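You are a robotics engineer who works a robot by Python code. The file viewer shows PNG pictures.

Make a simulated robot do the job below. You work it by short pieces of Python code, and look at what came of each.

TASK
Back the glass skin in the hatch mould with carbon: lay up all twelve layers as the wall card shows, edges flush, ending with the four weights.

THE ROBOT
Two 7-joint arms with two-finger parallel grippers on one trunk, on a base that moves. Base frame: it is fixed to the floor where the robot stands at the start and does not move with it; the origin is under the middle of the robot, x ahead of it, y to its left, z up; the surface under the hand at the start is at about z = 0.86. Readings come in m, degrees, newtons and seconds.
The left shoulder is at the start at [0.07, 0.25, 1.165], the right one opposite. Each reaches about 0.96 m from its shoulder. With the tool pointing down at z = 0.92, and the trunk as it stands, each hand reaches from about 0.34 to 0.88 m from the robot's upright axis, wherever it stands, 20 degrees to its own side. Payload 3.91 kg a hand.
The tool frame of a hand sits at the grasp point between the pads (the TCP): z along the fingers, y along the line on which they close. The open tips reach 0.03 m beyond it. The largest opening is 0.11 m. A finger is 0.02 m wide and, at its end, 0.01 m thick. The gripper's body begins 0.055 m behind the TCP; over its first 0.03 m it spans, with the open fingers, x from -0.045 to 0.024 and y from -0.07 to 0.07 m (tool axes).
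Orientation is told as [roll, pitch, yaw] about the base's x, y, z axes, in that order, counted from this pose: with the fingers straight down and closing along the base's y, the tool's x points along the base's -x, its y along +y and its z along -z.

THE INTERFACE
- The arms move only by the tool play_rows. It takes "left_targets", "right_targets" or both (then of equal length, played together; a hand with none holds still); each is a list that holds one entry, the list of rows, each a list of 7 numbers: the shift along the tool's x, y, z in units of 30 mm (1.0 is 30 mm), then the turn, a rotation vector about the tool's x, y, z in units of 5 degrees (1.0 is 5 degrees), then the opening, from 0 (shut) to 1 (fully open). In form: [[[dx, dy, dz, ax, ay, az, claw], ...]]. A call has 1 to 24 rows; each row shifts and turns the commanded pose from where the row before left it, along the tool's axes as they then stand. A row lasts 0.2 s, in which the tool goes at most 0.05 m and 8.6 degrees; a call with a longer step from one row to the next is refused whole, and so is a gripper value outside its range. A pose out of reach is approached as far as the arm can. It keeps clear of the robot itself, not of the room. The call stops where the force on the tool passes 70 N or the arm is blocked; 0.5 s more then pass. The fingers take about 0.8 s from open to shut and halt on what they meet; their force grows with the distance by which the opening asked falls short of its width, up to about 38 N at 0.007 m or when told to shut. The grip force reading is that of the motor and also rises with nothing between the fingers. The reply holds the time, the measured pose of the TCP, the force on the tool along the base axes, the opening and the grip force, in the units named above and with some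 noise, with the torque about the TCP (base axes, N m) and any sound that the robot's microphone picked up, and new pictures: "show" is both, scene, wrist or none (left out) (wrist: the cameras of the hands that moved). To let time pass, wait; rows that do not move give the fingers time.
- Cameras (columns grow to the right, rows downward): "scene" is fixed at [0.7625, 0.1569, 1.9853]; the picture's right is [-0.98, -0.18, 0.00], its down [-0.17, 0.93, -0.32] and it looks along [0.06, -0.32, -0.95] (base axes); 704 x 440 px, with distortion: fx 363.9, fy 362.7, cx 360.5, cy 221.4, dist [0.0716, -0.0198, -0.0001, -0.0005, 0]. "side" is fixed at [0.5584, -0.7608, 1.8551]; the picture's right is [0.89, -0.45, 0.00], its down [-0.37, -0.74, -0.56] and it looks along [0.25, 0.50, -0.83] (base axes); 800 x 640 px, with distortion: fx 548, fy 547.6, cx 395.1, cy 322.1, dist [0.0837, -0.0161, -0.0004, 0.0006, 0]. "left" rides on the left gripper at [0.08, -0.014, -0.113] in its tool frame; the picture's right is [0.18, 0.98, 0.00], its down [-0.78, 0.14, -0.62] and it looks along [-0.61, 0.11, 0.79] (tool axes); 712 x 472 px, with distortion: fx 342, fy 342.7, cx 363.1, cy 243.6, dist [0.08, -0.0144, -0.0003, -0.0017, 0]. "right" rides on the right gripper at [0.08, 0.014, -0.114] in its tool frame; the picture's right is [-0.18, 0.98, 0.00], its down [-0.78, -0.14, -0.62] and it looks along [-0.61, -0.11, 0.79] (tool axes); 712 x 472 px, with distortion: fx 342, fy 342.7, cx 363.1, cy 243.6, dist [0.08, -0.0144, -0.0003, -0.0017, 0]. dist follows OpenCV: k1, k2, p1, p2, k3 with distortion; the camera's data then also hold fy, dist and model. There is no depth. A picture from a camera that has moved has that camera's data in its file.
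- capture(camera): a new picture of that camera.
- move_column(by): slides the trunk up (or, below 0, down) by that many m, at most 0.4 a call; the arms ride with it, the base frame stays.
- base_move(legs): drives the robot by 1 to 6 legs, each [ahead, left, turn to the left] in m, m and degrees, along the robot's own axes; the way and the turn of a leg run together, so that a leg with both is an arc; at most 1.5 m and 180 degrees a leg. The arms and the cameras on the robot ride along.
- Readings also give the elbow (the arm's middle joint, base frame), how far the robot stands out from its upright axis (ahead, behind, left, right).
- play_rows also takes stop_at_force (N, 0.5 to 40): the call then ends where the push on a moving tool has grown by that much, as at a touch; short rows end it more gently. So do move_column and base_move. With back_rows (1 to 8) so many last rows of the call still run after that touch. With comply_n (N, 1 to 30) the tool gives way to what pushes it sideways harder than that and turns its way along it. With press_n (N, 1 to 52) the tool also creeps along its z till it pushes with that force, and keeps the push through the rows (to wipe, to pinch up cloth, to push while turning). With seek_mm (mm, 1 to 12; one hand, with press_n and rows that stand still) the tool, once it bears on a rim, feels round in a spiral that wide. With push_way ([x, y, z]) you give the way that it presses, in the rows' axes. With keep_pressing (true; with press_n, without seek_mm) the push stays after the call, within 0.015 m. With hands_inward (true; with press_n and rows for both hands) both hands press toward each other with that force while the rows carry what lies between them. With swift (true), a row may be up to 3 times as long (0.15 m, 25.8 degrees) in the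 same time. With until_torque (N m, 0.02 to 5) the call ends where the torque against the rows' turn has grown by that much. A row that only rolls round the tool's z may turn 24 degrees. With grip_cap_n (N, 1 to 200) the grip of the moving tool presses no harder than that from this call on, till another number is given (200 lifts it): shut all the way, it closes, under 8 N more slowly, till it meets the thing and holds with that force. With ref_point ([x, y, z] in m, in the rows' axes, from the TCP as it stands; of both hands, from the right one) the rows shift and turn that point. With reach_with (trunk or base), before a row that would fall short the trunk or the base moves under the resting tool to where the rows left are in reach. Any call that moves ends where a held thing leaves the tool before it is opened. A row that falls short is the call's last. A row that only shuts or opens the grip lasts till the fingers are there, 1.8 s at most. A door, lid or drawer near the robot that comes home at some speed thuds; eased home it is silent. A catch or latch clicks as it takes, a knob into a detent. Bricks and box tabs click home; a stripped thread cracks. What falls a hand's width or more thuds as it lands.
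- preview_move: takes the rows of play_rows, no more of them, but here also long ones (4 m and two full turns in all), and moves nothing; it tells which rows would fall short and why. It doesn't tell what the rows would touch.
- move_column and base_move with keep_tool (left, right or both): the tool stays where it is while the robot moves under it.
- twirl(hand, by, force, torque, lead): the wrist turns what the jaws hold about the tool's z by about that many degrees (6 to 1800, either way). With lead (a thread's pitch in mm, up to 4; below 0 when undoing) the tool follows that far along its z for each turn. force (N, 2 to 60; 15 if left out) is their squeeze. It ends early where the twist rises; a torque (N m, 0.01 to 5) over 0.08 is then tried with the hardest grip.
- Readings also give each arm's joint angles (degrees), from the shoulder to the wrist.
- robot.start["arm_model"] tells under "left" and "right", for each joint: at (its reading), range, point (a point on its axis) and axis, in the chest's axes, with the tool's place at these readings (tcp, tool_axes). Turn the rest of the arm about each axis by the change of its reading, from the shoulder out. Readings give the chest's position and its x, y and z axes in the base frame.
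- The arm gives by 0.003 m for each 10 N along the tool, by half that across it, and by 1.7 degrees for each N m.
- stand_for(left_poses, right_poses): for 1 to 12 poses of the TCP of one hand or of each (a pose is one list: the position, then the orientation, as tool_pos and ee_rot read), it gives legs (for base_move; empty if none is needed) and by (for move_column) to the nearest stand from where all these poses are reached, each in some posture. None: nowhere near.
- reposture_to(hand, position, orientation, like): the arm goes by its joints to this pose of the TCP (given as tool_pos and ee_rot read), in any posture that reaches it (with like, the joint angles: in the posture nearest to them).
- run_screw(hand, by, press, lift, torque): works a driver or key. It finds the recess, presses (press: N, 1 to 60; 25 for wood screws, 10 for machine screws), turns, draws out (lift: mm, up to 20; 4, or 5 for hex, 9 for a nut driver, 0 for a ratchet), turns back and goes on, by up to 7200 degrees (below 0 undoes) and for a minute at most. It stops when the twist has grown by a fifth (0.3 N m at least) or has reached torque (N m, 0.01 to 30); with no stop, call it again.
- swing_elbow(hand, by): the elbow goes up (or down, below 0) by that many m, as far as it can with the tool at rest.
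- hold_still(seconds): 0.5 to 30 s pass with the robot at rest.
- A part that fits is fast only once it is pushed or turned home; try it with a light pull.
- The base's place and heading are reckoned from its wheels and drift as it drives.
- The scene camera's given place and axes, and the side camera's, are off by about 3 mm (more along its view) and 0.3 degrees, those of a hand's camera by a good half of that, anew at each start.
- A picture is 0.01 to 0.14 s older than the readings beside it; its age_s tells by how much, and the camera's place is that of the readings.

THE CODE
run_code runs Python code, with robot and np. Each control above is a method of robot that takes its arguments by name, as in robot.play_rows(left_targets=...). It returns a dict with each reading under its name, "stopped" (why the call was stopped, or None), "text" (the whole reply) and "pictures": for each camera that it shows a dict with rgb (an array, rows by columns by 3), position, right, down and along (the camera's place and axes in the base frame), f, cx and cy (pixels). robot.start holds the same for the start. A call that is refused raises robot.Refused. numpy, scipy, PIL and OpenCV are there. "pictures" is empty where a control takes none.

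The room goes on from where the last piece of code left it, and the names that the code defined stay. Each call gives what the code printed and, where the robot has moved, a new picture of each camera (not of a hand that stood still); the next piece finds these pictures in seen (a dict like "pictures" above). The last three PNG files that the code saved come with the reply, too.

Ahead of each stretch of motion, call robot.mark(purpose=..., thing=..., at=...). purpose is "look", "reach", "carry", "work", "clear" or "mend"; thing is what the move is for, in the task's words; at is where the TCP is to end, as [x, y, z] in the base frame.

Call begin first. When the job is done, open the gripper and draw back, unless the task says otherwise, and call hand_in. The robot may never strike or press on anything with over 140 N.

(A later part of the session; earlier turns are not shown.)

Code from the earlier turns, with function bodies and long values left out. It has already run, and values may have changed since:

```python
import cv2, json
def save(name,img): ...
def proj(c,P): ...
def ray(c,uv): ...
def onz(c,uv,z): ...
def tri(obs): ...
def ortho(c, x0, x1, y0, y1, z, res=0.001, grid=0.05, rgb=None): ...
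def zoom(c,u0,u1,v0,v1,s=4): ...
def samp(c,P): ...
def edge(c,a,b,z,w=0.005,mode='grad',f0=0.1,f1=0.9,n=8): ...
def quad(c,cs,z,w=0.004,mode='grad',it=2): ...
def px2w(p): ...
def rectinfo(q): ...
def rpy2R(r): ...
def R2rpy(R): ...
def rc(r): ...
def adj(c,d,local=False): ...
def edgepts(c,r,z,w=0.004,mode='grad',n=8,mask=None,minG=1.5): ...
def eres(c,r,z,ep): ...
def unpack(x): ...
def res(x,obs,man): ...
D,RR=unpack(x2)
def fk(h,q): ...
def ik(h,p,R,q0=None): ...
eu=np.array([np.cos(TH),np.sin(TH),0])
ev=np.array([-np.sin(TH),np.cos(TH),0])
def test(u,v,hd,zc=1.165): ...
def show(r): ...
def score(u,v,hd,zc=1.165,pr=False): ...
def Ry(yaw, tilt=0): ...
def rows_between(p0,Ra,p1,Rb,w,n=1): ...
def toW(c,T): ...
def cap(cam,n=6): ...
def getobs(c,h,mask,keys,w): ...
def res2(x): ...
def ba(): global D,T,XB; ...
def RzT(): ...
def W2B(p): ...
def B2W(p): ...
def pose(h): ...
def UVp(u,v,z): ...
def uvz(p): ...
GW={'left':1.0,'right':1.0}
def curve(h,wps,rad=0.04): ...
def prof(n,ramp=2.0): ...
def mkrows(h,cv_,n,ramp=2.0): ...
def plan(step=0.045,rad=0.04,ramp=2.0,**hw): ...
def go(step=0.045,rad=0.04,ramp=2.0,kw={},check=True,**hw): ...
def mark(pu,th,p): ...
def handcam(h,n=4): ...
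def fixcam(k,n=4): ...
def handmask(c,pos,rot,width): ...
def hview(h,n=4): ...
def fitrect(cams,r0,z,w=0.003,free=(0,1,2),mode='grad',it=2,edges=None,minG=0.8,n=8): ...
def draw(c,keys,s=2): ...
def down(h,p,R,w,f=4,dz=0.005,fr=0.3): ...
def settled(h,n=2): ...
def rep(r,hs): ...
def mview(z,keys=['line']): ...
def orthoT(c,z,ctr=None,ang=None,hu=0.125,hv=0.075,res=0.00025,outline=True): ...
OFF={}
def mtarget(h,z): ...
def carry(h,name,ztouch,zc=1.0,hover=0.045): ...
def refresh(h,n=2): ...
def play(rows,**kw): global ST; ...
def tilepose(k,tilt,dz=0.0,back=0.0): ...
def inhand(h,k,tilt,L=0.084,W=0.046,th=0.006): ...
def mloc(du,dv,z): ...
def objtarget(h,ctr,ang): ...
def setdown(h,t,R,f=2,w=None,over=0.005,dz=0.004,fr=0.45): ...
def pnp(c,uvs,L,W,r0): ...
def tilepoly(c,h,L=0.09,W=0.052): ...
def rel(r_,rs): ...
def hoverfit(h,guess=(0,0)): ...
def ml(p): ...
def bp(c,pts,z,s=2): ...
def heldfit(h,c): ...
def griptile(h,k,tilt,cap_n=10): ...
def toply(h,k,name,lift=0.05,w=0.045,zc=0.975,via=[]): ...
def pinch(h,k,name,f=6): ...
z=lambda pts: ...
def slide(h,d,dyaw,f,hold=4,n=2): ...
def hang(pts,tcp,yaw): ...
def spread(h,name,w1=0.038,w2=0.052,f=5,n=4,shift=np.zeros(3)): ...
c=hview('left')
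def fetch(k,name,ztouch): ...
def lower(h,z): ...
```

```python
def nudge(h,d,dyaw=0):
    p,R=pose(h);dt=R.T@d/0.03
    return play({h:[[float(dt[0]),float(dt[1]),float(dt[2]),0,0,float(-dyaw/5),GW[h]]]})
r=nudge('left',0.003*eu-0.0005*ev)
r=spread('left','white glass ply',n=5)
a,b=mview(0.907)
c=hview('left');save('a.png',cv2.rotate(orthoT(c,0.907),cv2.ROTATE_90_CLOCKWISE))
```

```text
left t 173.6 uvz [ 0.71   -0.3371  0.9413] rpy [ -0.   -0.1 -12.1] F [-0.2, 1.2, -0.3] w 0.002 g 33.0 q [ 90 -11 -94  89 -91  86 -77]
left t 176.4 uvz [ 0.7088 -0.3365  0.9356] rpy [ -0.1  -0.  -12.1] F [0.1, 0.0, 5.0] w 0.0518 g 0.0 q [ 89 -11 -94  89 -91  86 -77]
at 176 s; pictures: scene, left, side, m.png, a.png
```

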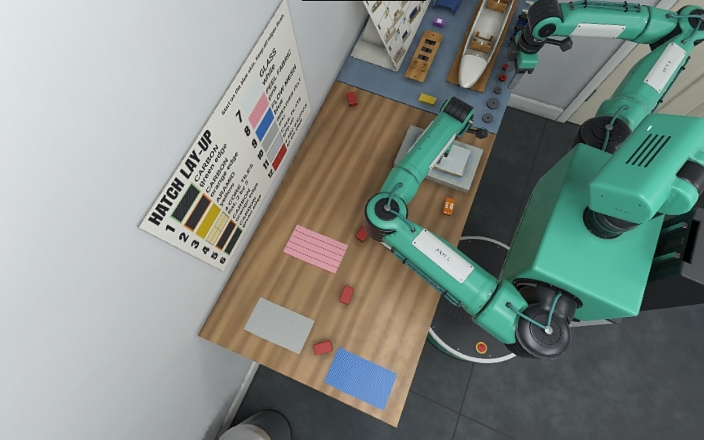

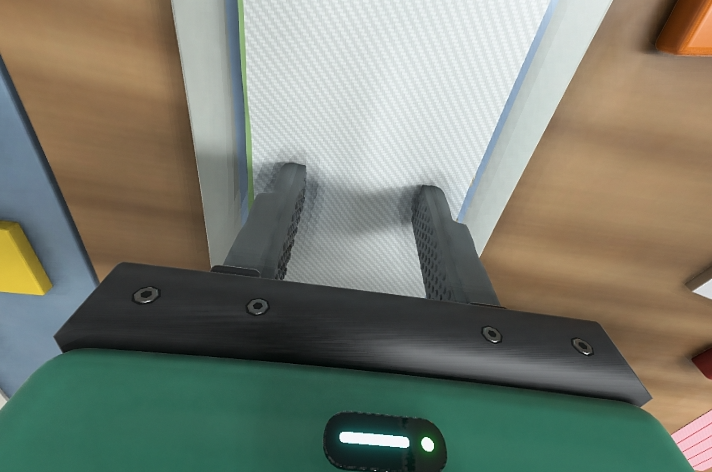

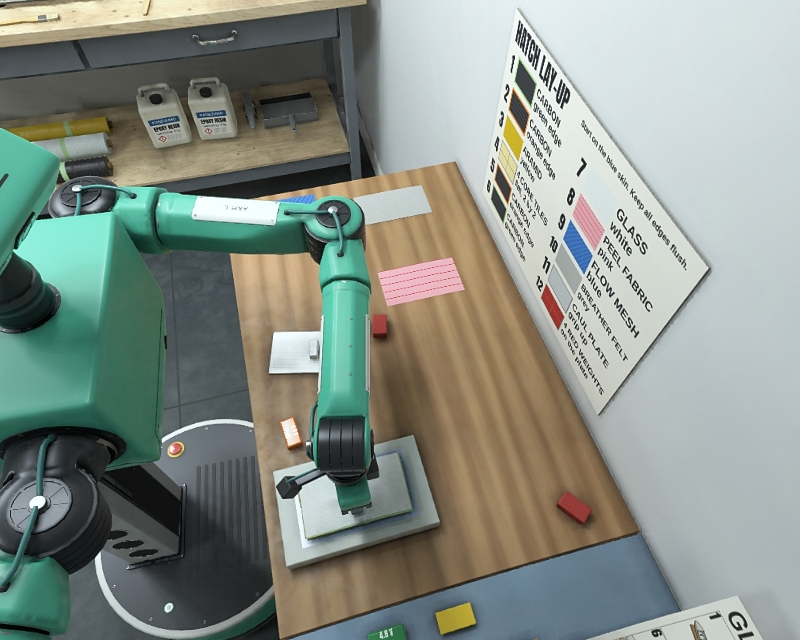

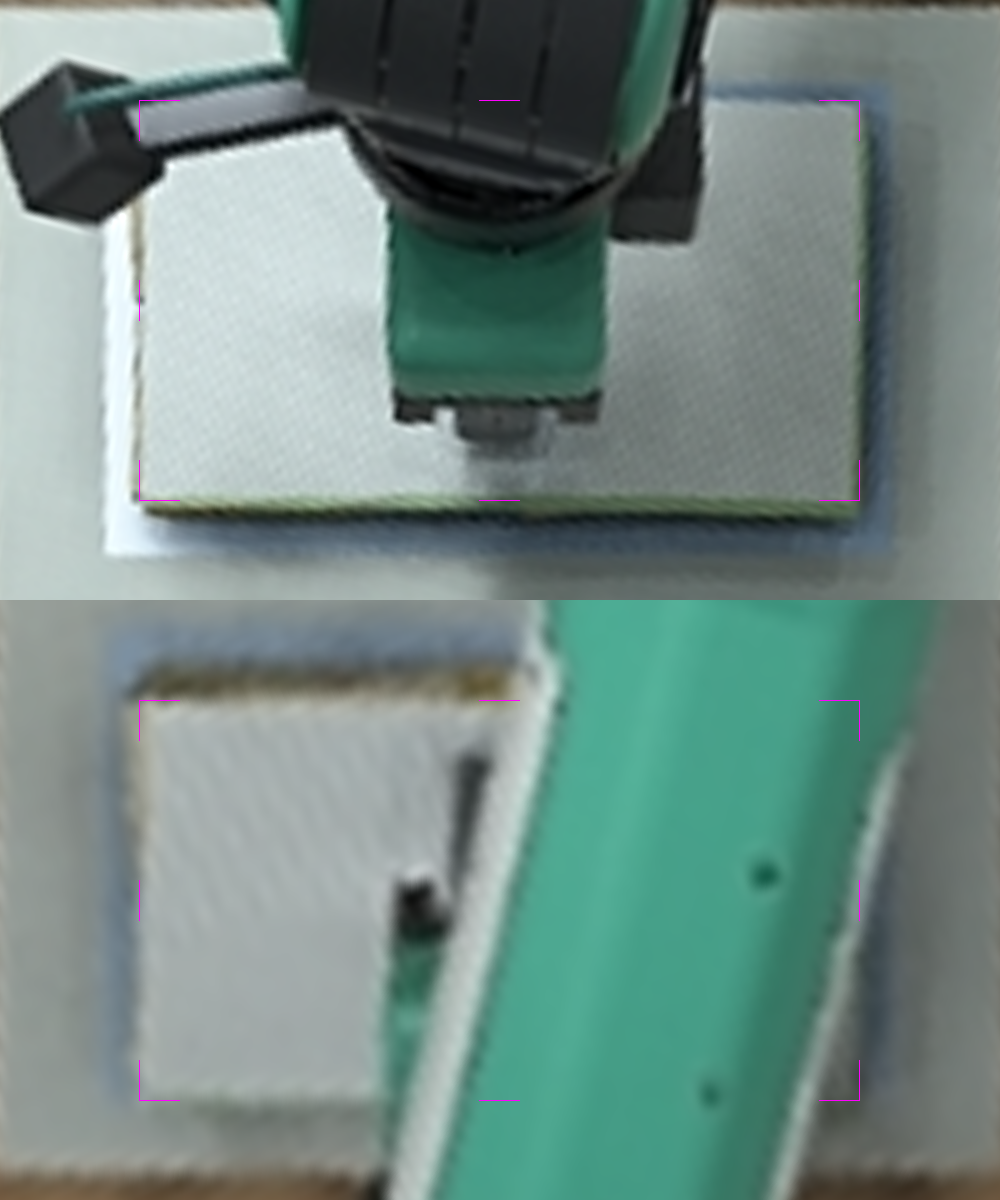

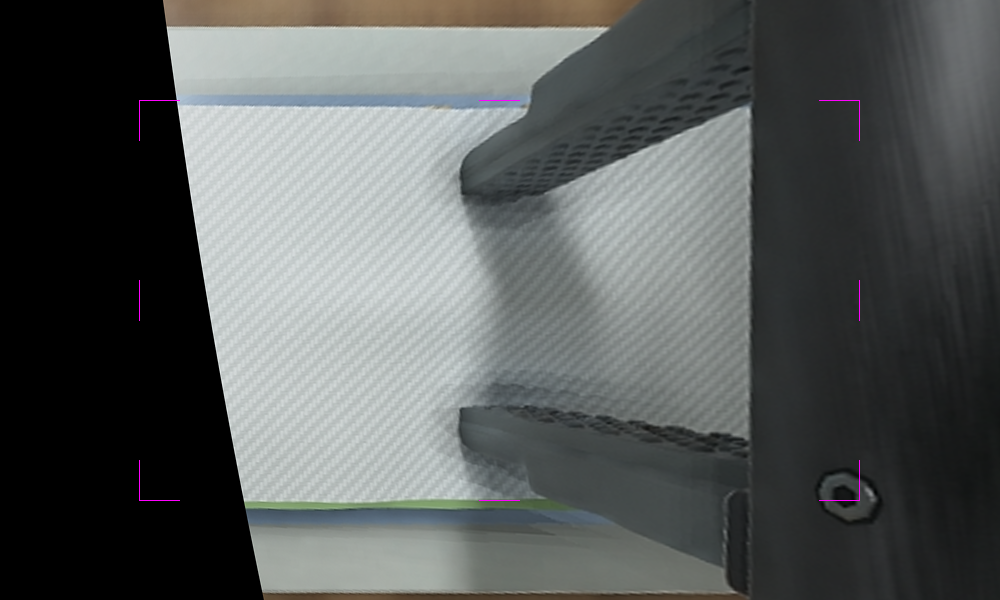

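```python
fetch('pink','pink peel fabric',0.9385)
print(OFF['left'],uvz(pose('left')[0]))
```

```text
left t 179.9 uvz [0.9559 0.1058 0.8972] rpy [  0.1  -0.1 -12.4] F [-0.6, -0.4, 0.8] w 0.0452 g 0.0 q [  86   42  -94   90  -94   83 -128]
ply c=(0.9578,-0.0975) ang=-10.6 L=0.1801 W=0.0995 z=0.8628 0.6 [[0, 3, 0, 4]] vs c=(0.9577,-0.0977) ang=-12.3 L=0.1801 W=0.0995 z=0.8628 tcp-ply [-0.0009 -0.0011  0.    ]
left t 182.7 uvz [0.9567 0.1064 0.8923] rpy [  0.1  -0.3 -12.3] F [0.6, 0.8, 5.3] w 0.0017 g 36.5 q [  85   42  -94   90  -94   82 -128]
offset [-0.0001 -0.0005  0.0301]
left t 186.6 uvz [ 0.7052 -0.3387  0.983 ] rpy [ -0.1   0.1 -11.8] F [0.1, -0.2, 0.2] w 0.0017 g 35.7 q [ 93 -11 -91  89 -87  88 -76]
[ 0.7049 -0.3373  0.    ]
(np.float64(-0.003055340492105349), np.float64(-0.0005383546276013853), np.float64(0.03006396157267055)) [ 0.7052 -0.3387  0.983 ]
at 187 s; pictures: scene, left, side, m.png, a.png, b.png
```

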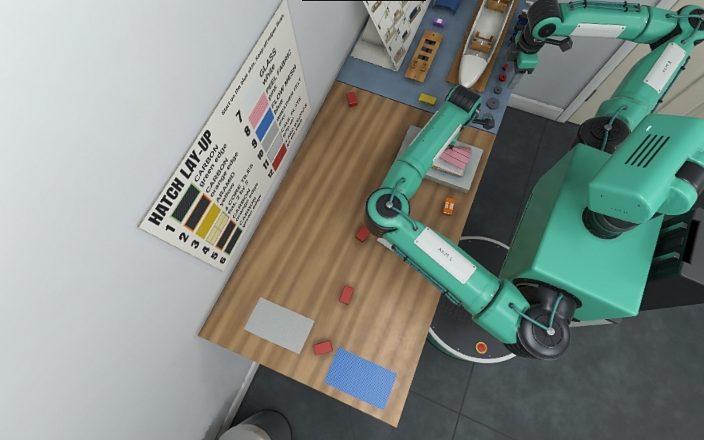

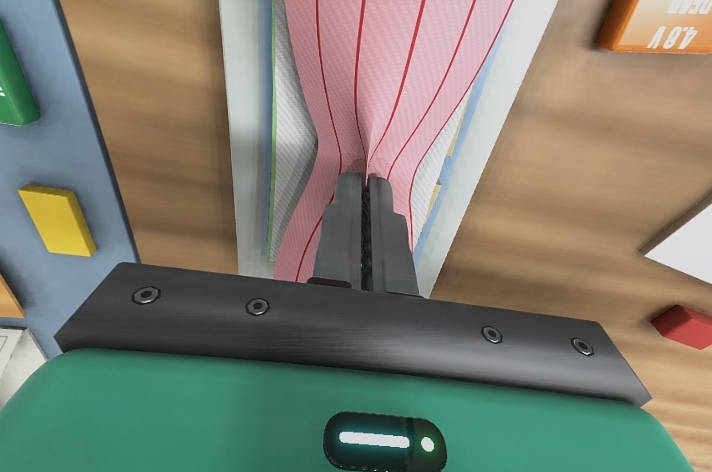

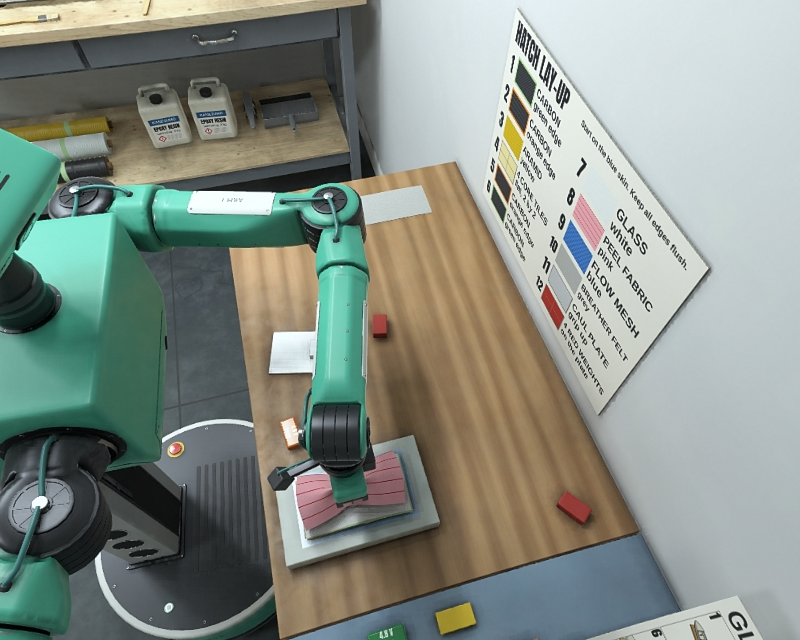

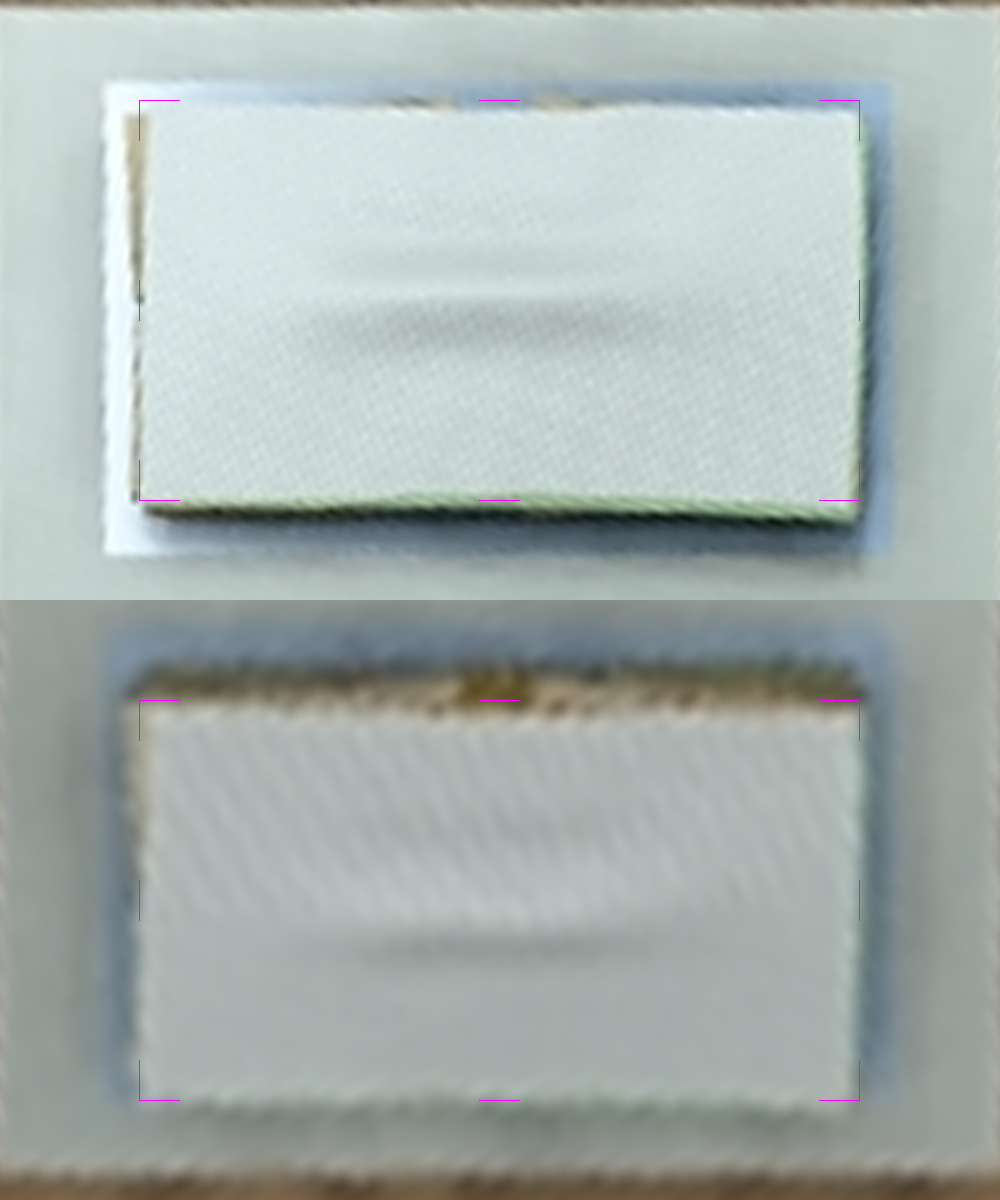

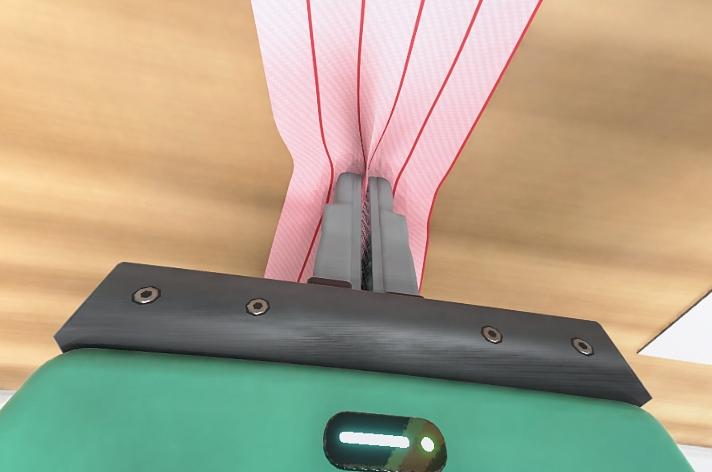

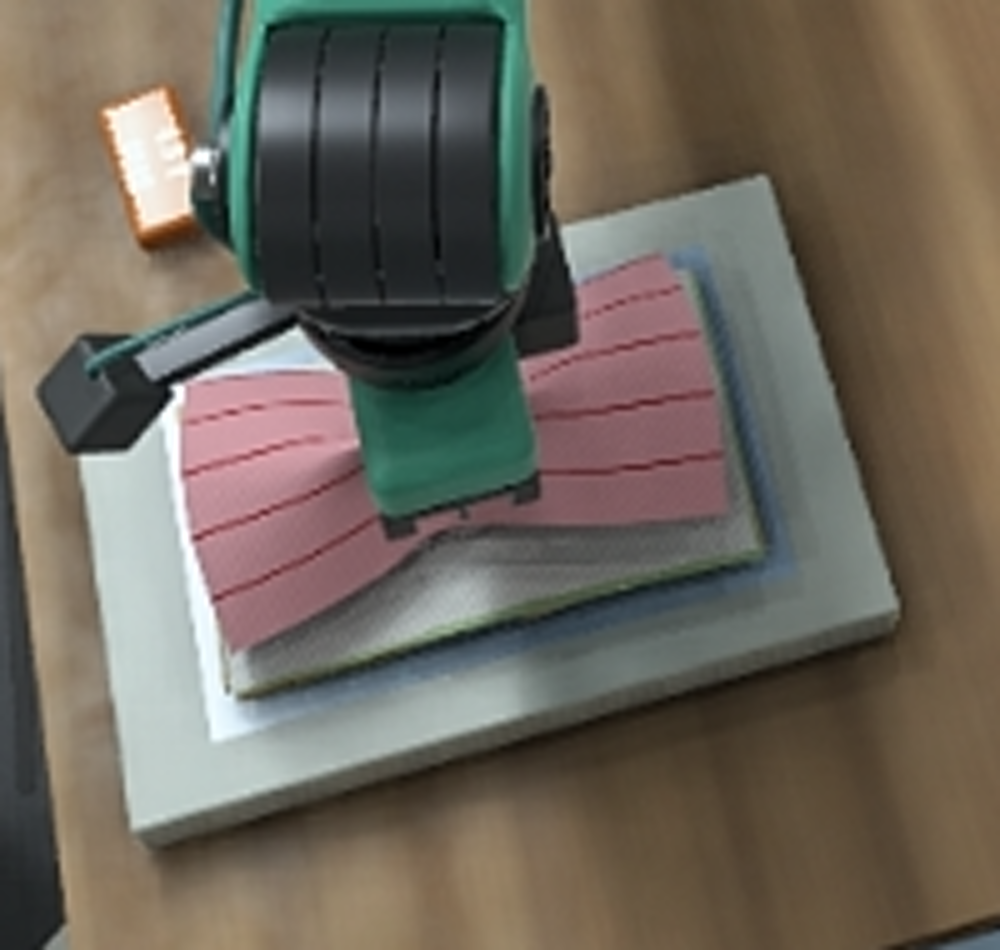

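```python
print('pink',hang([(233,653),(725,513),(663,252),(187,383)],(0.7052,-0.3387,0.983),-11.8))
o,ang=hang([(233,653),(725,513),(663,252),(187,383)],(0.7052,-0.3387,0.983),-11.8)
OFF['left']=(0.0013-(o[0]+0.0014),-0.0003-0.5*(o[1]-0.0029),0.0-0.4*(ang-1.3));print(OFF['left'])
def lower(h,z):
    t,Rt=mtarget(h,z);p,_=pose(h)
    r=go(step=0.011,rad=0.006,ramp=1.5,**{h:[(np.r_[t[:2],p[2]-0.008],Rt,0),(t,Rt,0)]});print('err',uvz(pose(h)[0]-t));return r
r=lower('left',0.942)
a,b=mview(0.908)
```

```text
pink (array([-0.0002,  0.003 ]), np.float64(0.32))
(np.float64(0.00010000000000000005), np.float64(-0.0003500000000000001), np.float64(0.392))
left t 188.1 uvz [ 0.7079 -0.3349  0.9436] rpy [ -0.    0.1 -11.7] F [-0.1, 0.3, 0.4] w 0.0017 g 36.2 q [ 90 -11 -94  89 -90  86 -76]
err [-0.0001  0.0021  0.0016]
at 188 s; pictures: scene, left, side, m.png
```

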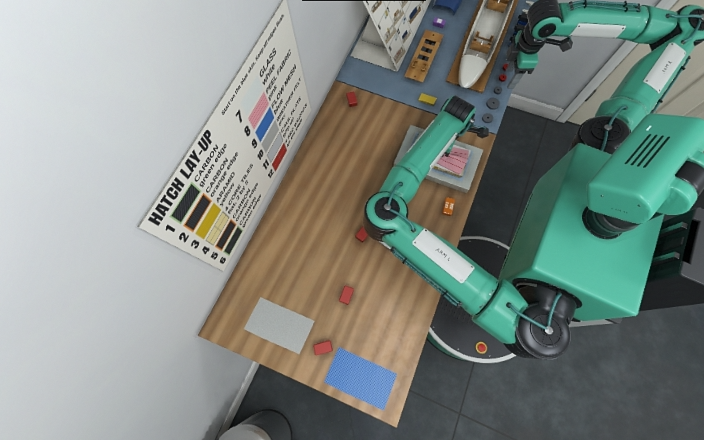

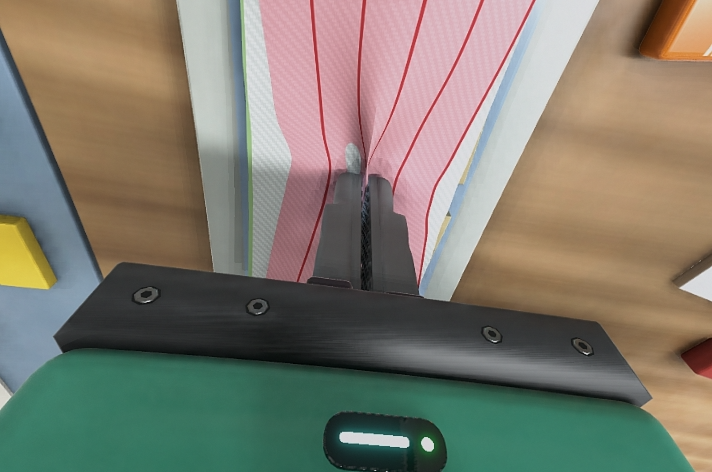

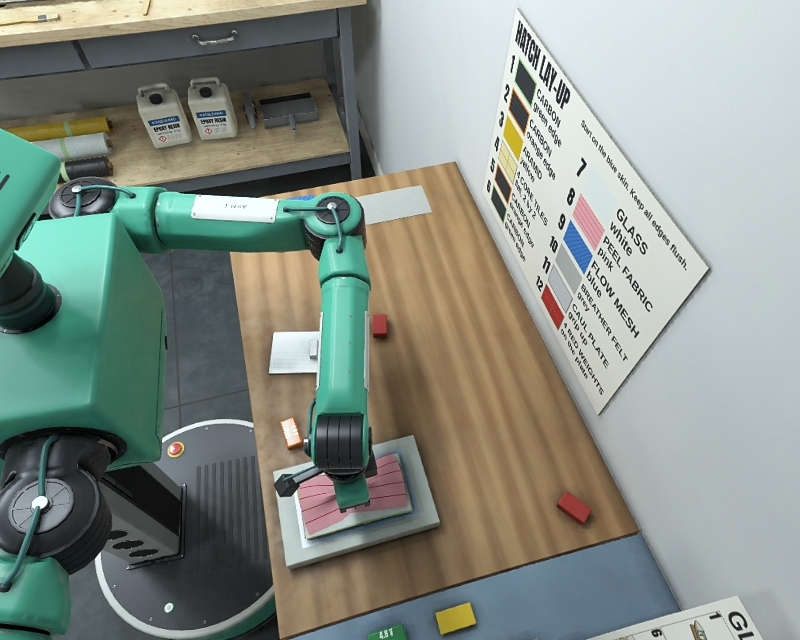

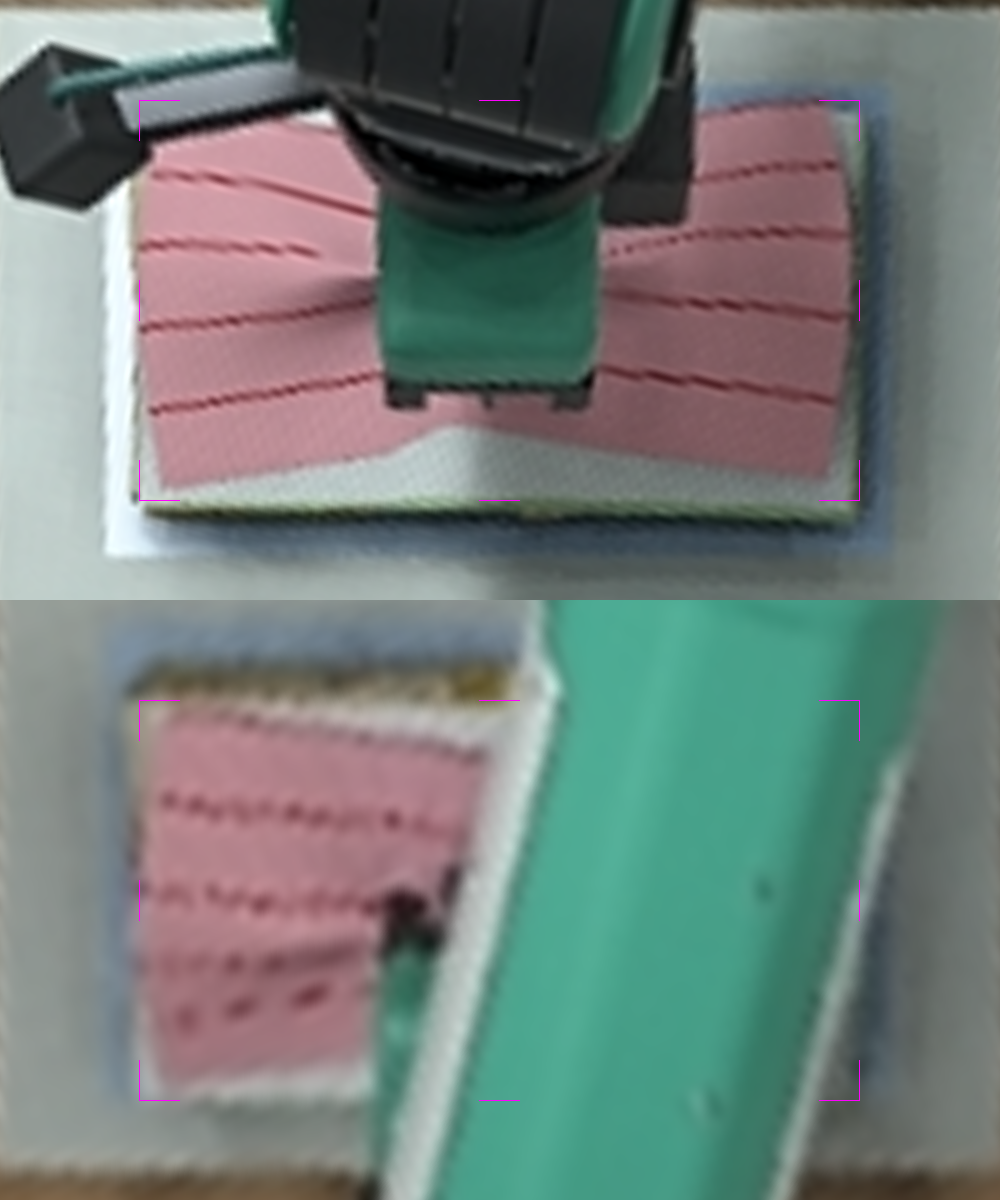

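```python
r=spread('left','pink peel fabric',n=6,shift=-0.0013*ev+0.0008*eu,w2=0.050)
a,b=mview(0.908)
c=hview('left');save('a.png',cv2.rotate(orthoT(c,0.908),cv2.ROTATE_90_CLOCKWISE))
```

```text
left t 190.7 uvz [ 0.7079 -0.3383  0.9379] rpy [ -0.1   0.  -11.7] F [2.3, -0.5, 5.3] w 0.0495 g 0.1 q [ 90 -11 -95  89 -90  85 -76]
at 191 s; pictures: scene, left, side, m.png, a.png
```

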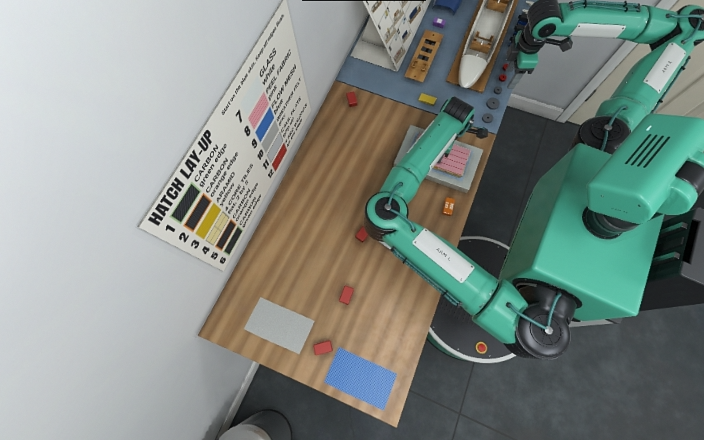

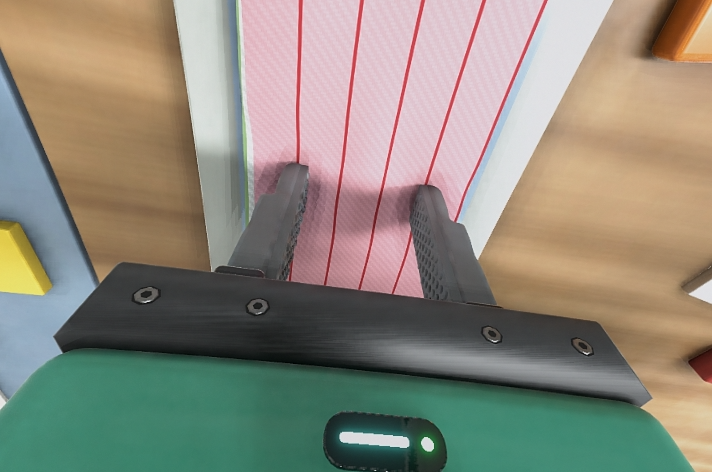

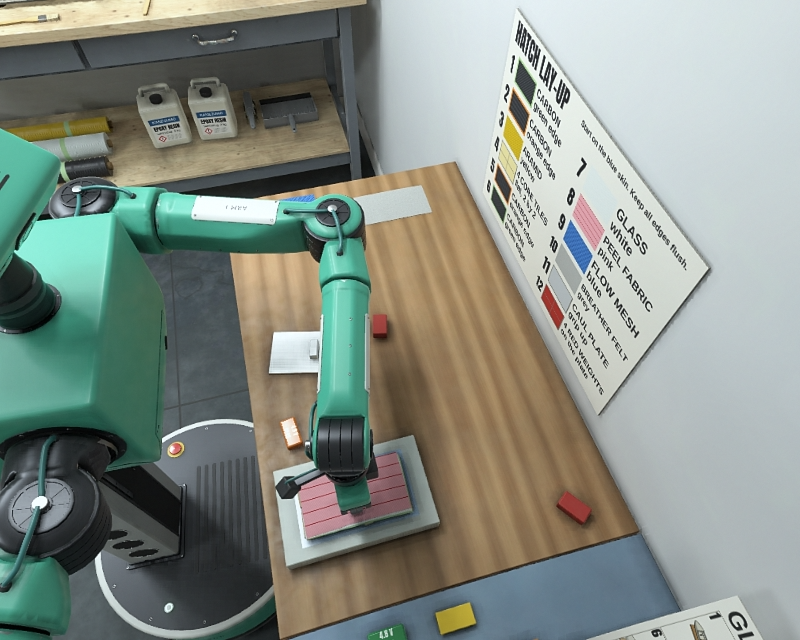

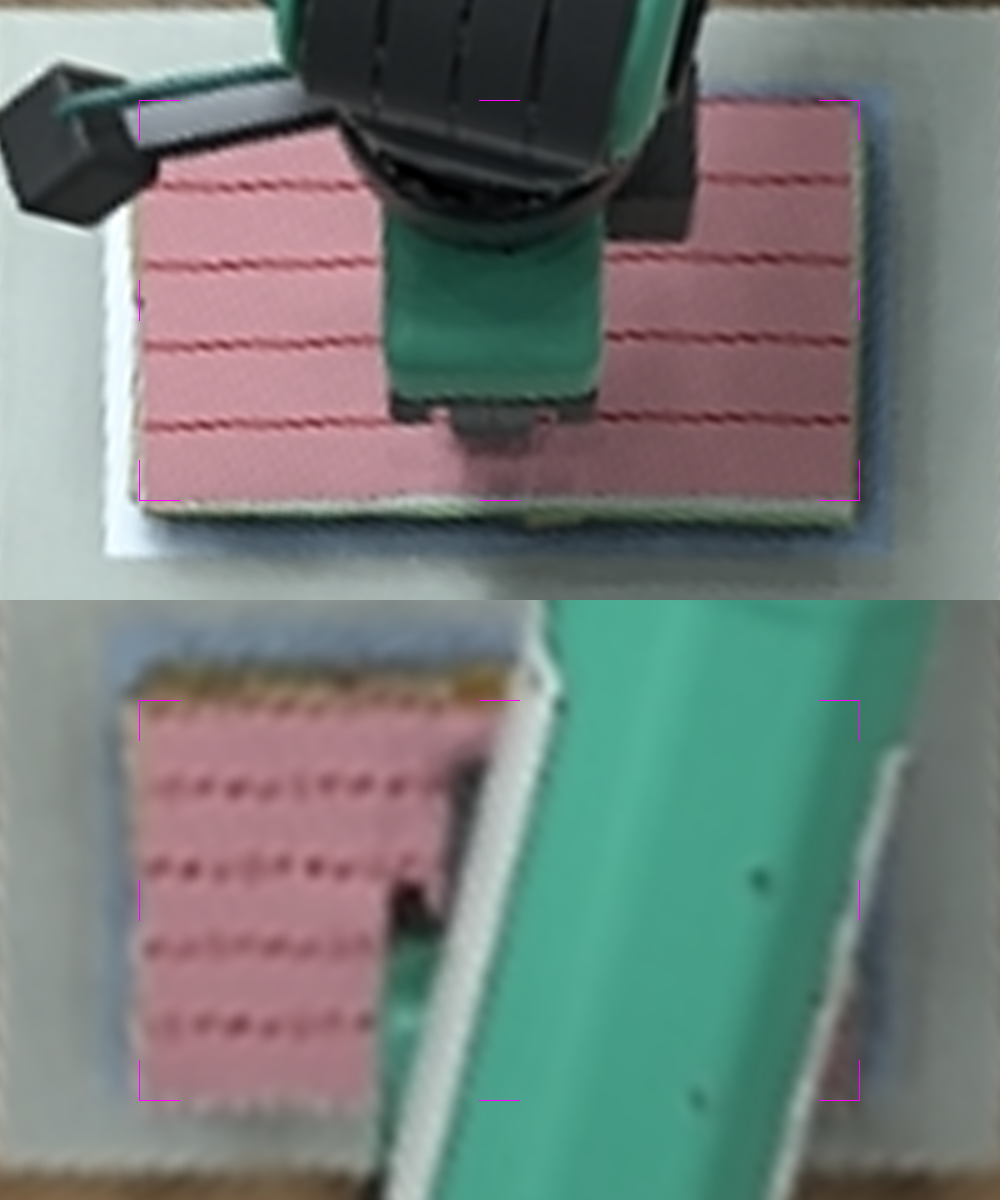

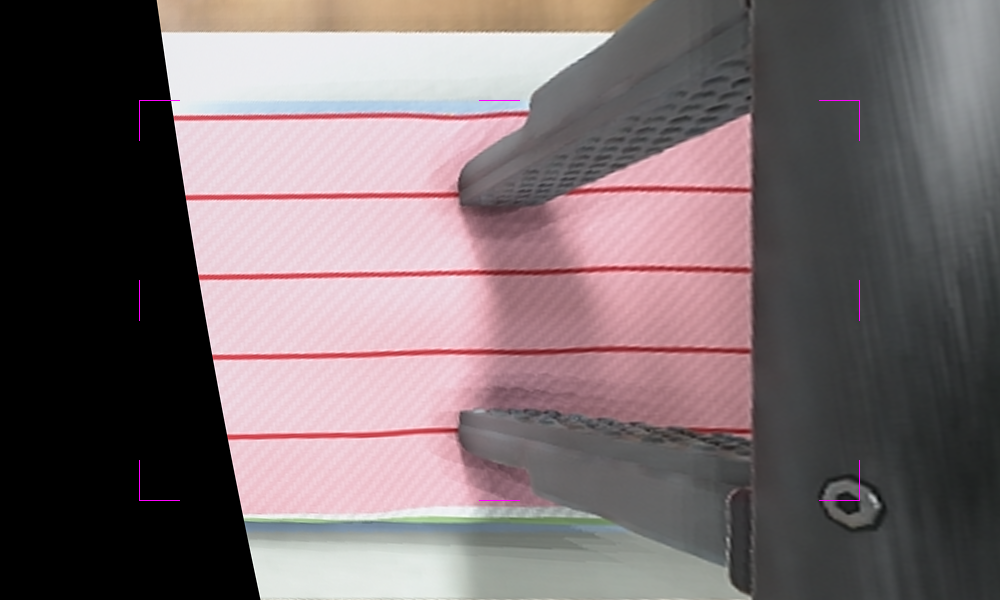

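```python
fetch('blue','blue flow mesh',0.940)
print(OFF['left'],uvz(pose('left')[0]))
```

```text
left t 195.9 uvz [0.6794 0.3938 0.8991] rpy [  0.4   0.  -11.9] F [-1.0, -0.7, -0.3] w 0.0459 g 0.1 q [  87  102  -99  126  -97   80 -152]
ply c=(0.7487,0.2416) ang=-11.8 L=0.1801 W=0.0995 z=0.8628 0.13 [[0, 3, 0, 4]] vs c=(0.7488,0.2420) ang=-12.2 L=0.1801 W=0.0995 z=0.8628 tcp-ply [-0.0013 -0.001   0.    ]
left t 198.5 uvz [0.6794 0.394  0.8916] rpy [  0.1   0.1 -12. ] F [0.1, 0.6, 5.6] w 0.0022 g 38.2 q [  86  102 -100  126  -98   79 -152]
offset [-0.0013 -0.0008  0.1891]
left t 203.9 uvz [ 0.7054 -0.3361  0.9833] rpy [  0.3  -0.3 -12. ] F [1.3, 0.7, 0.8] w 0.0022 g 38.0 q [ 94 -11 -91  89 -86  89 -76]
[ 0.7066 -0.3375  0.    ]
(np.float64(-0.001329755756805536), np.float64(-0.0007679664064958456), np.float64(0.1891089128814194)) [ 0.7054 -0.3361  0.9833]
at 204 s; pictures: scene, left, side, m.png, a.png, b.png
```

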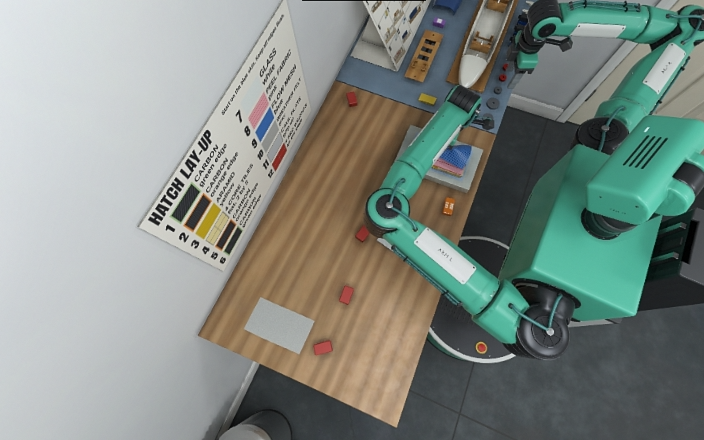

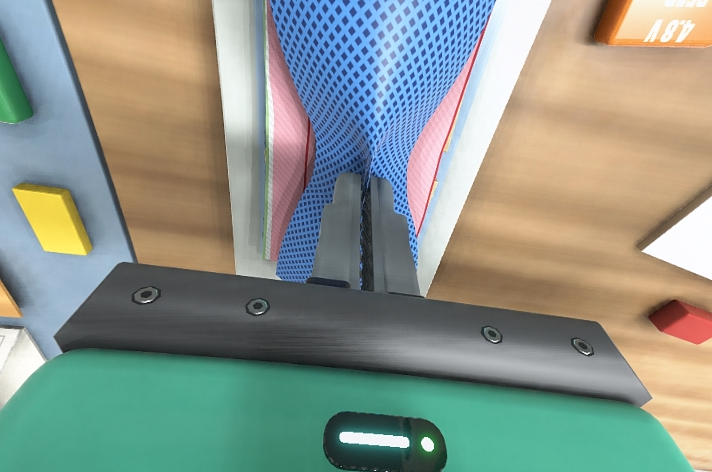

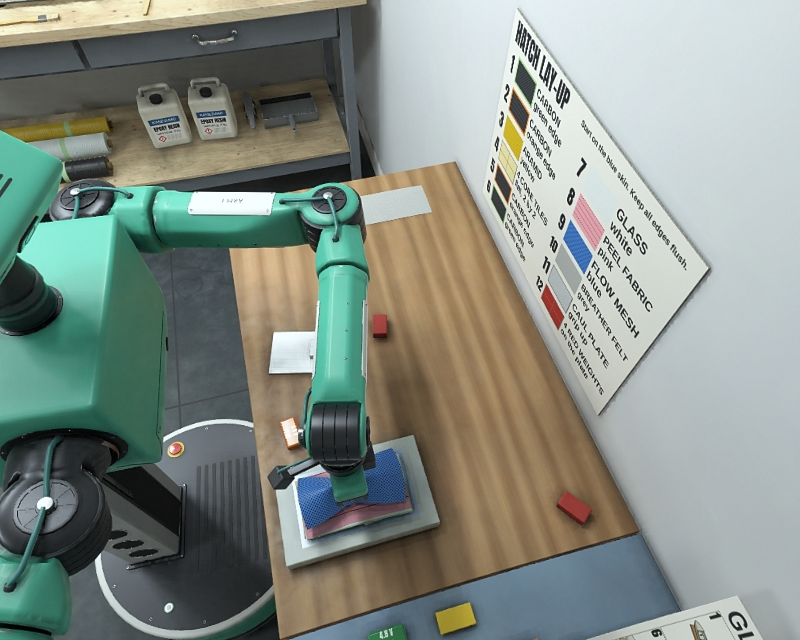

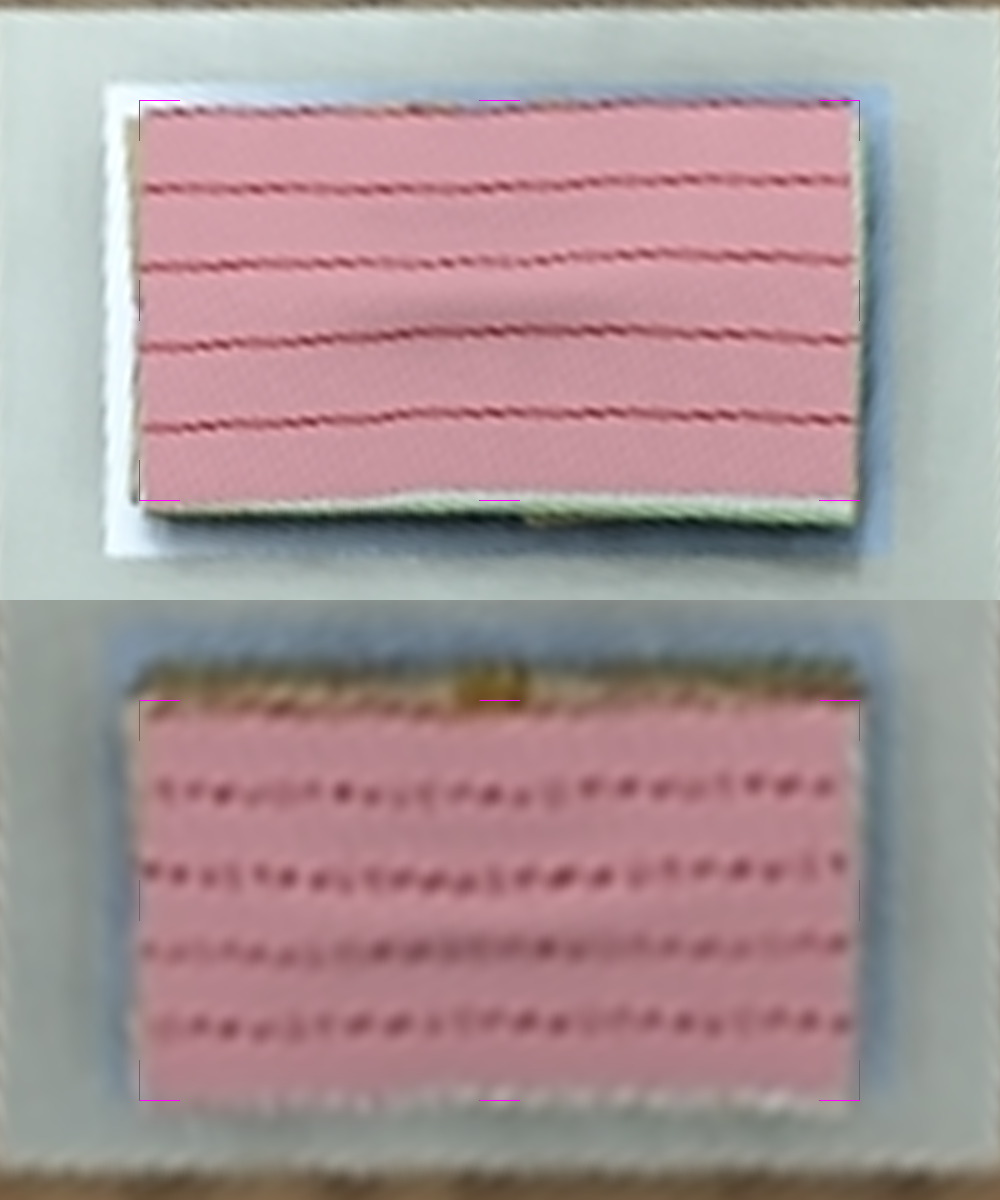

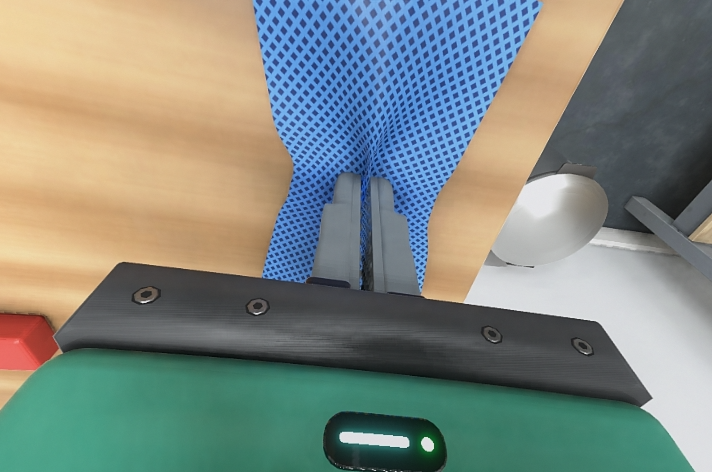

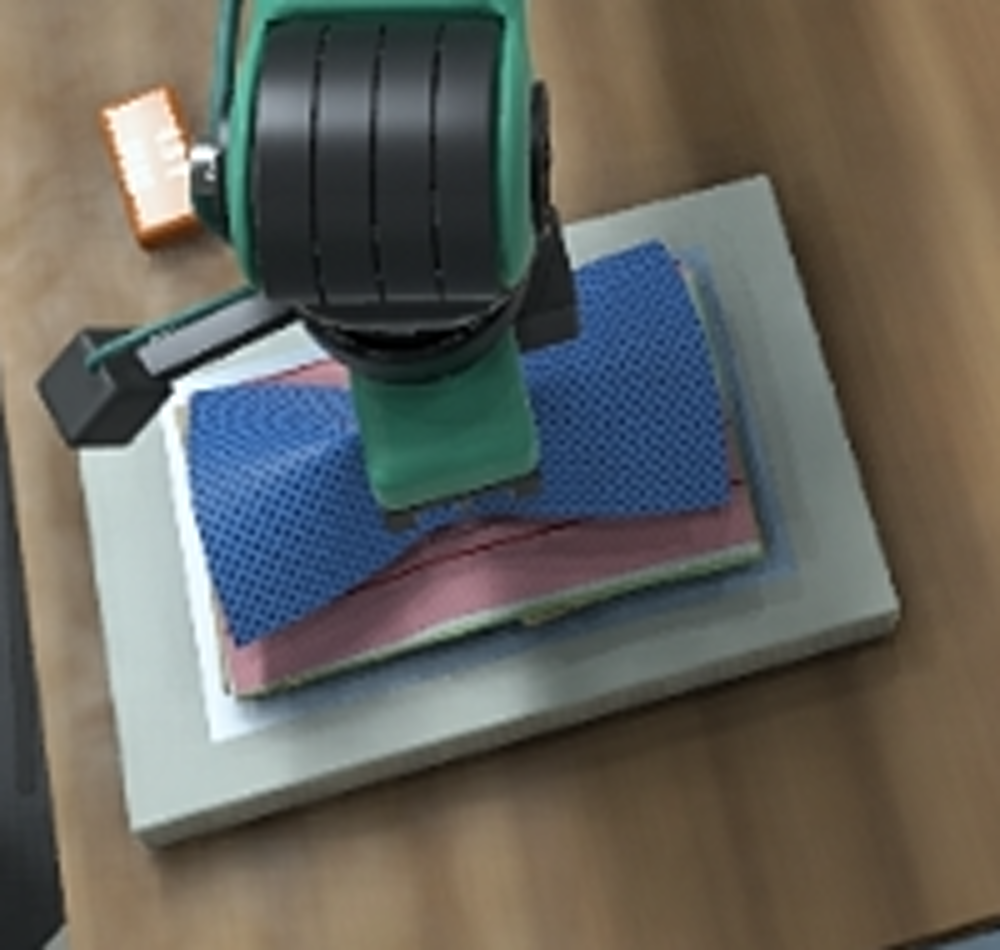

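```python
o,ang=hang([(235,648),(729,503),(660,240),(191,392)],(0.7054,-0.3361,0.9833),-12.0);print(o,ang)
OFF['left']=(0.0013-(o[0]+0.0014),-0.0003-0.5*(o[1]-0.0029),0.0-0.4*(ang-1.0));print(OFF['left'])
r=lower('left',0.9435)
a,b=mview(0.909)
```

```text
[0.0005 0.0016] 2.11
(np.float64(-0.0006000000000000001), np.float64(0.0003499999999999999), np.float64(-0.44399999999999995))
left t 205.2 uvz [ 0.7071 -0.3377  0.945 ] rpy [ -0.3   0.1 -11.9] F [0.6, -0.5, 0.6] w 0.0022 g 38.3 q [ 91 -11 -94  89 -89  86 -76]
err [-0.0003 -0.0013  0.0015]
at 205 s; pictures: scene, left, side, m.png
```

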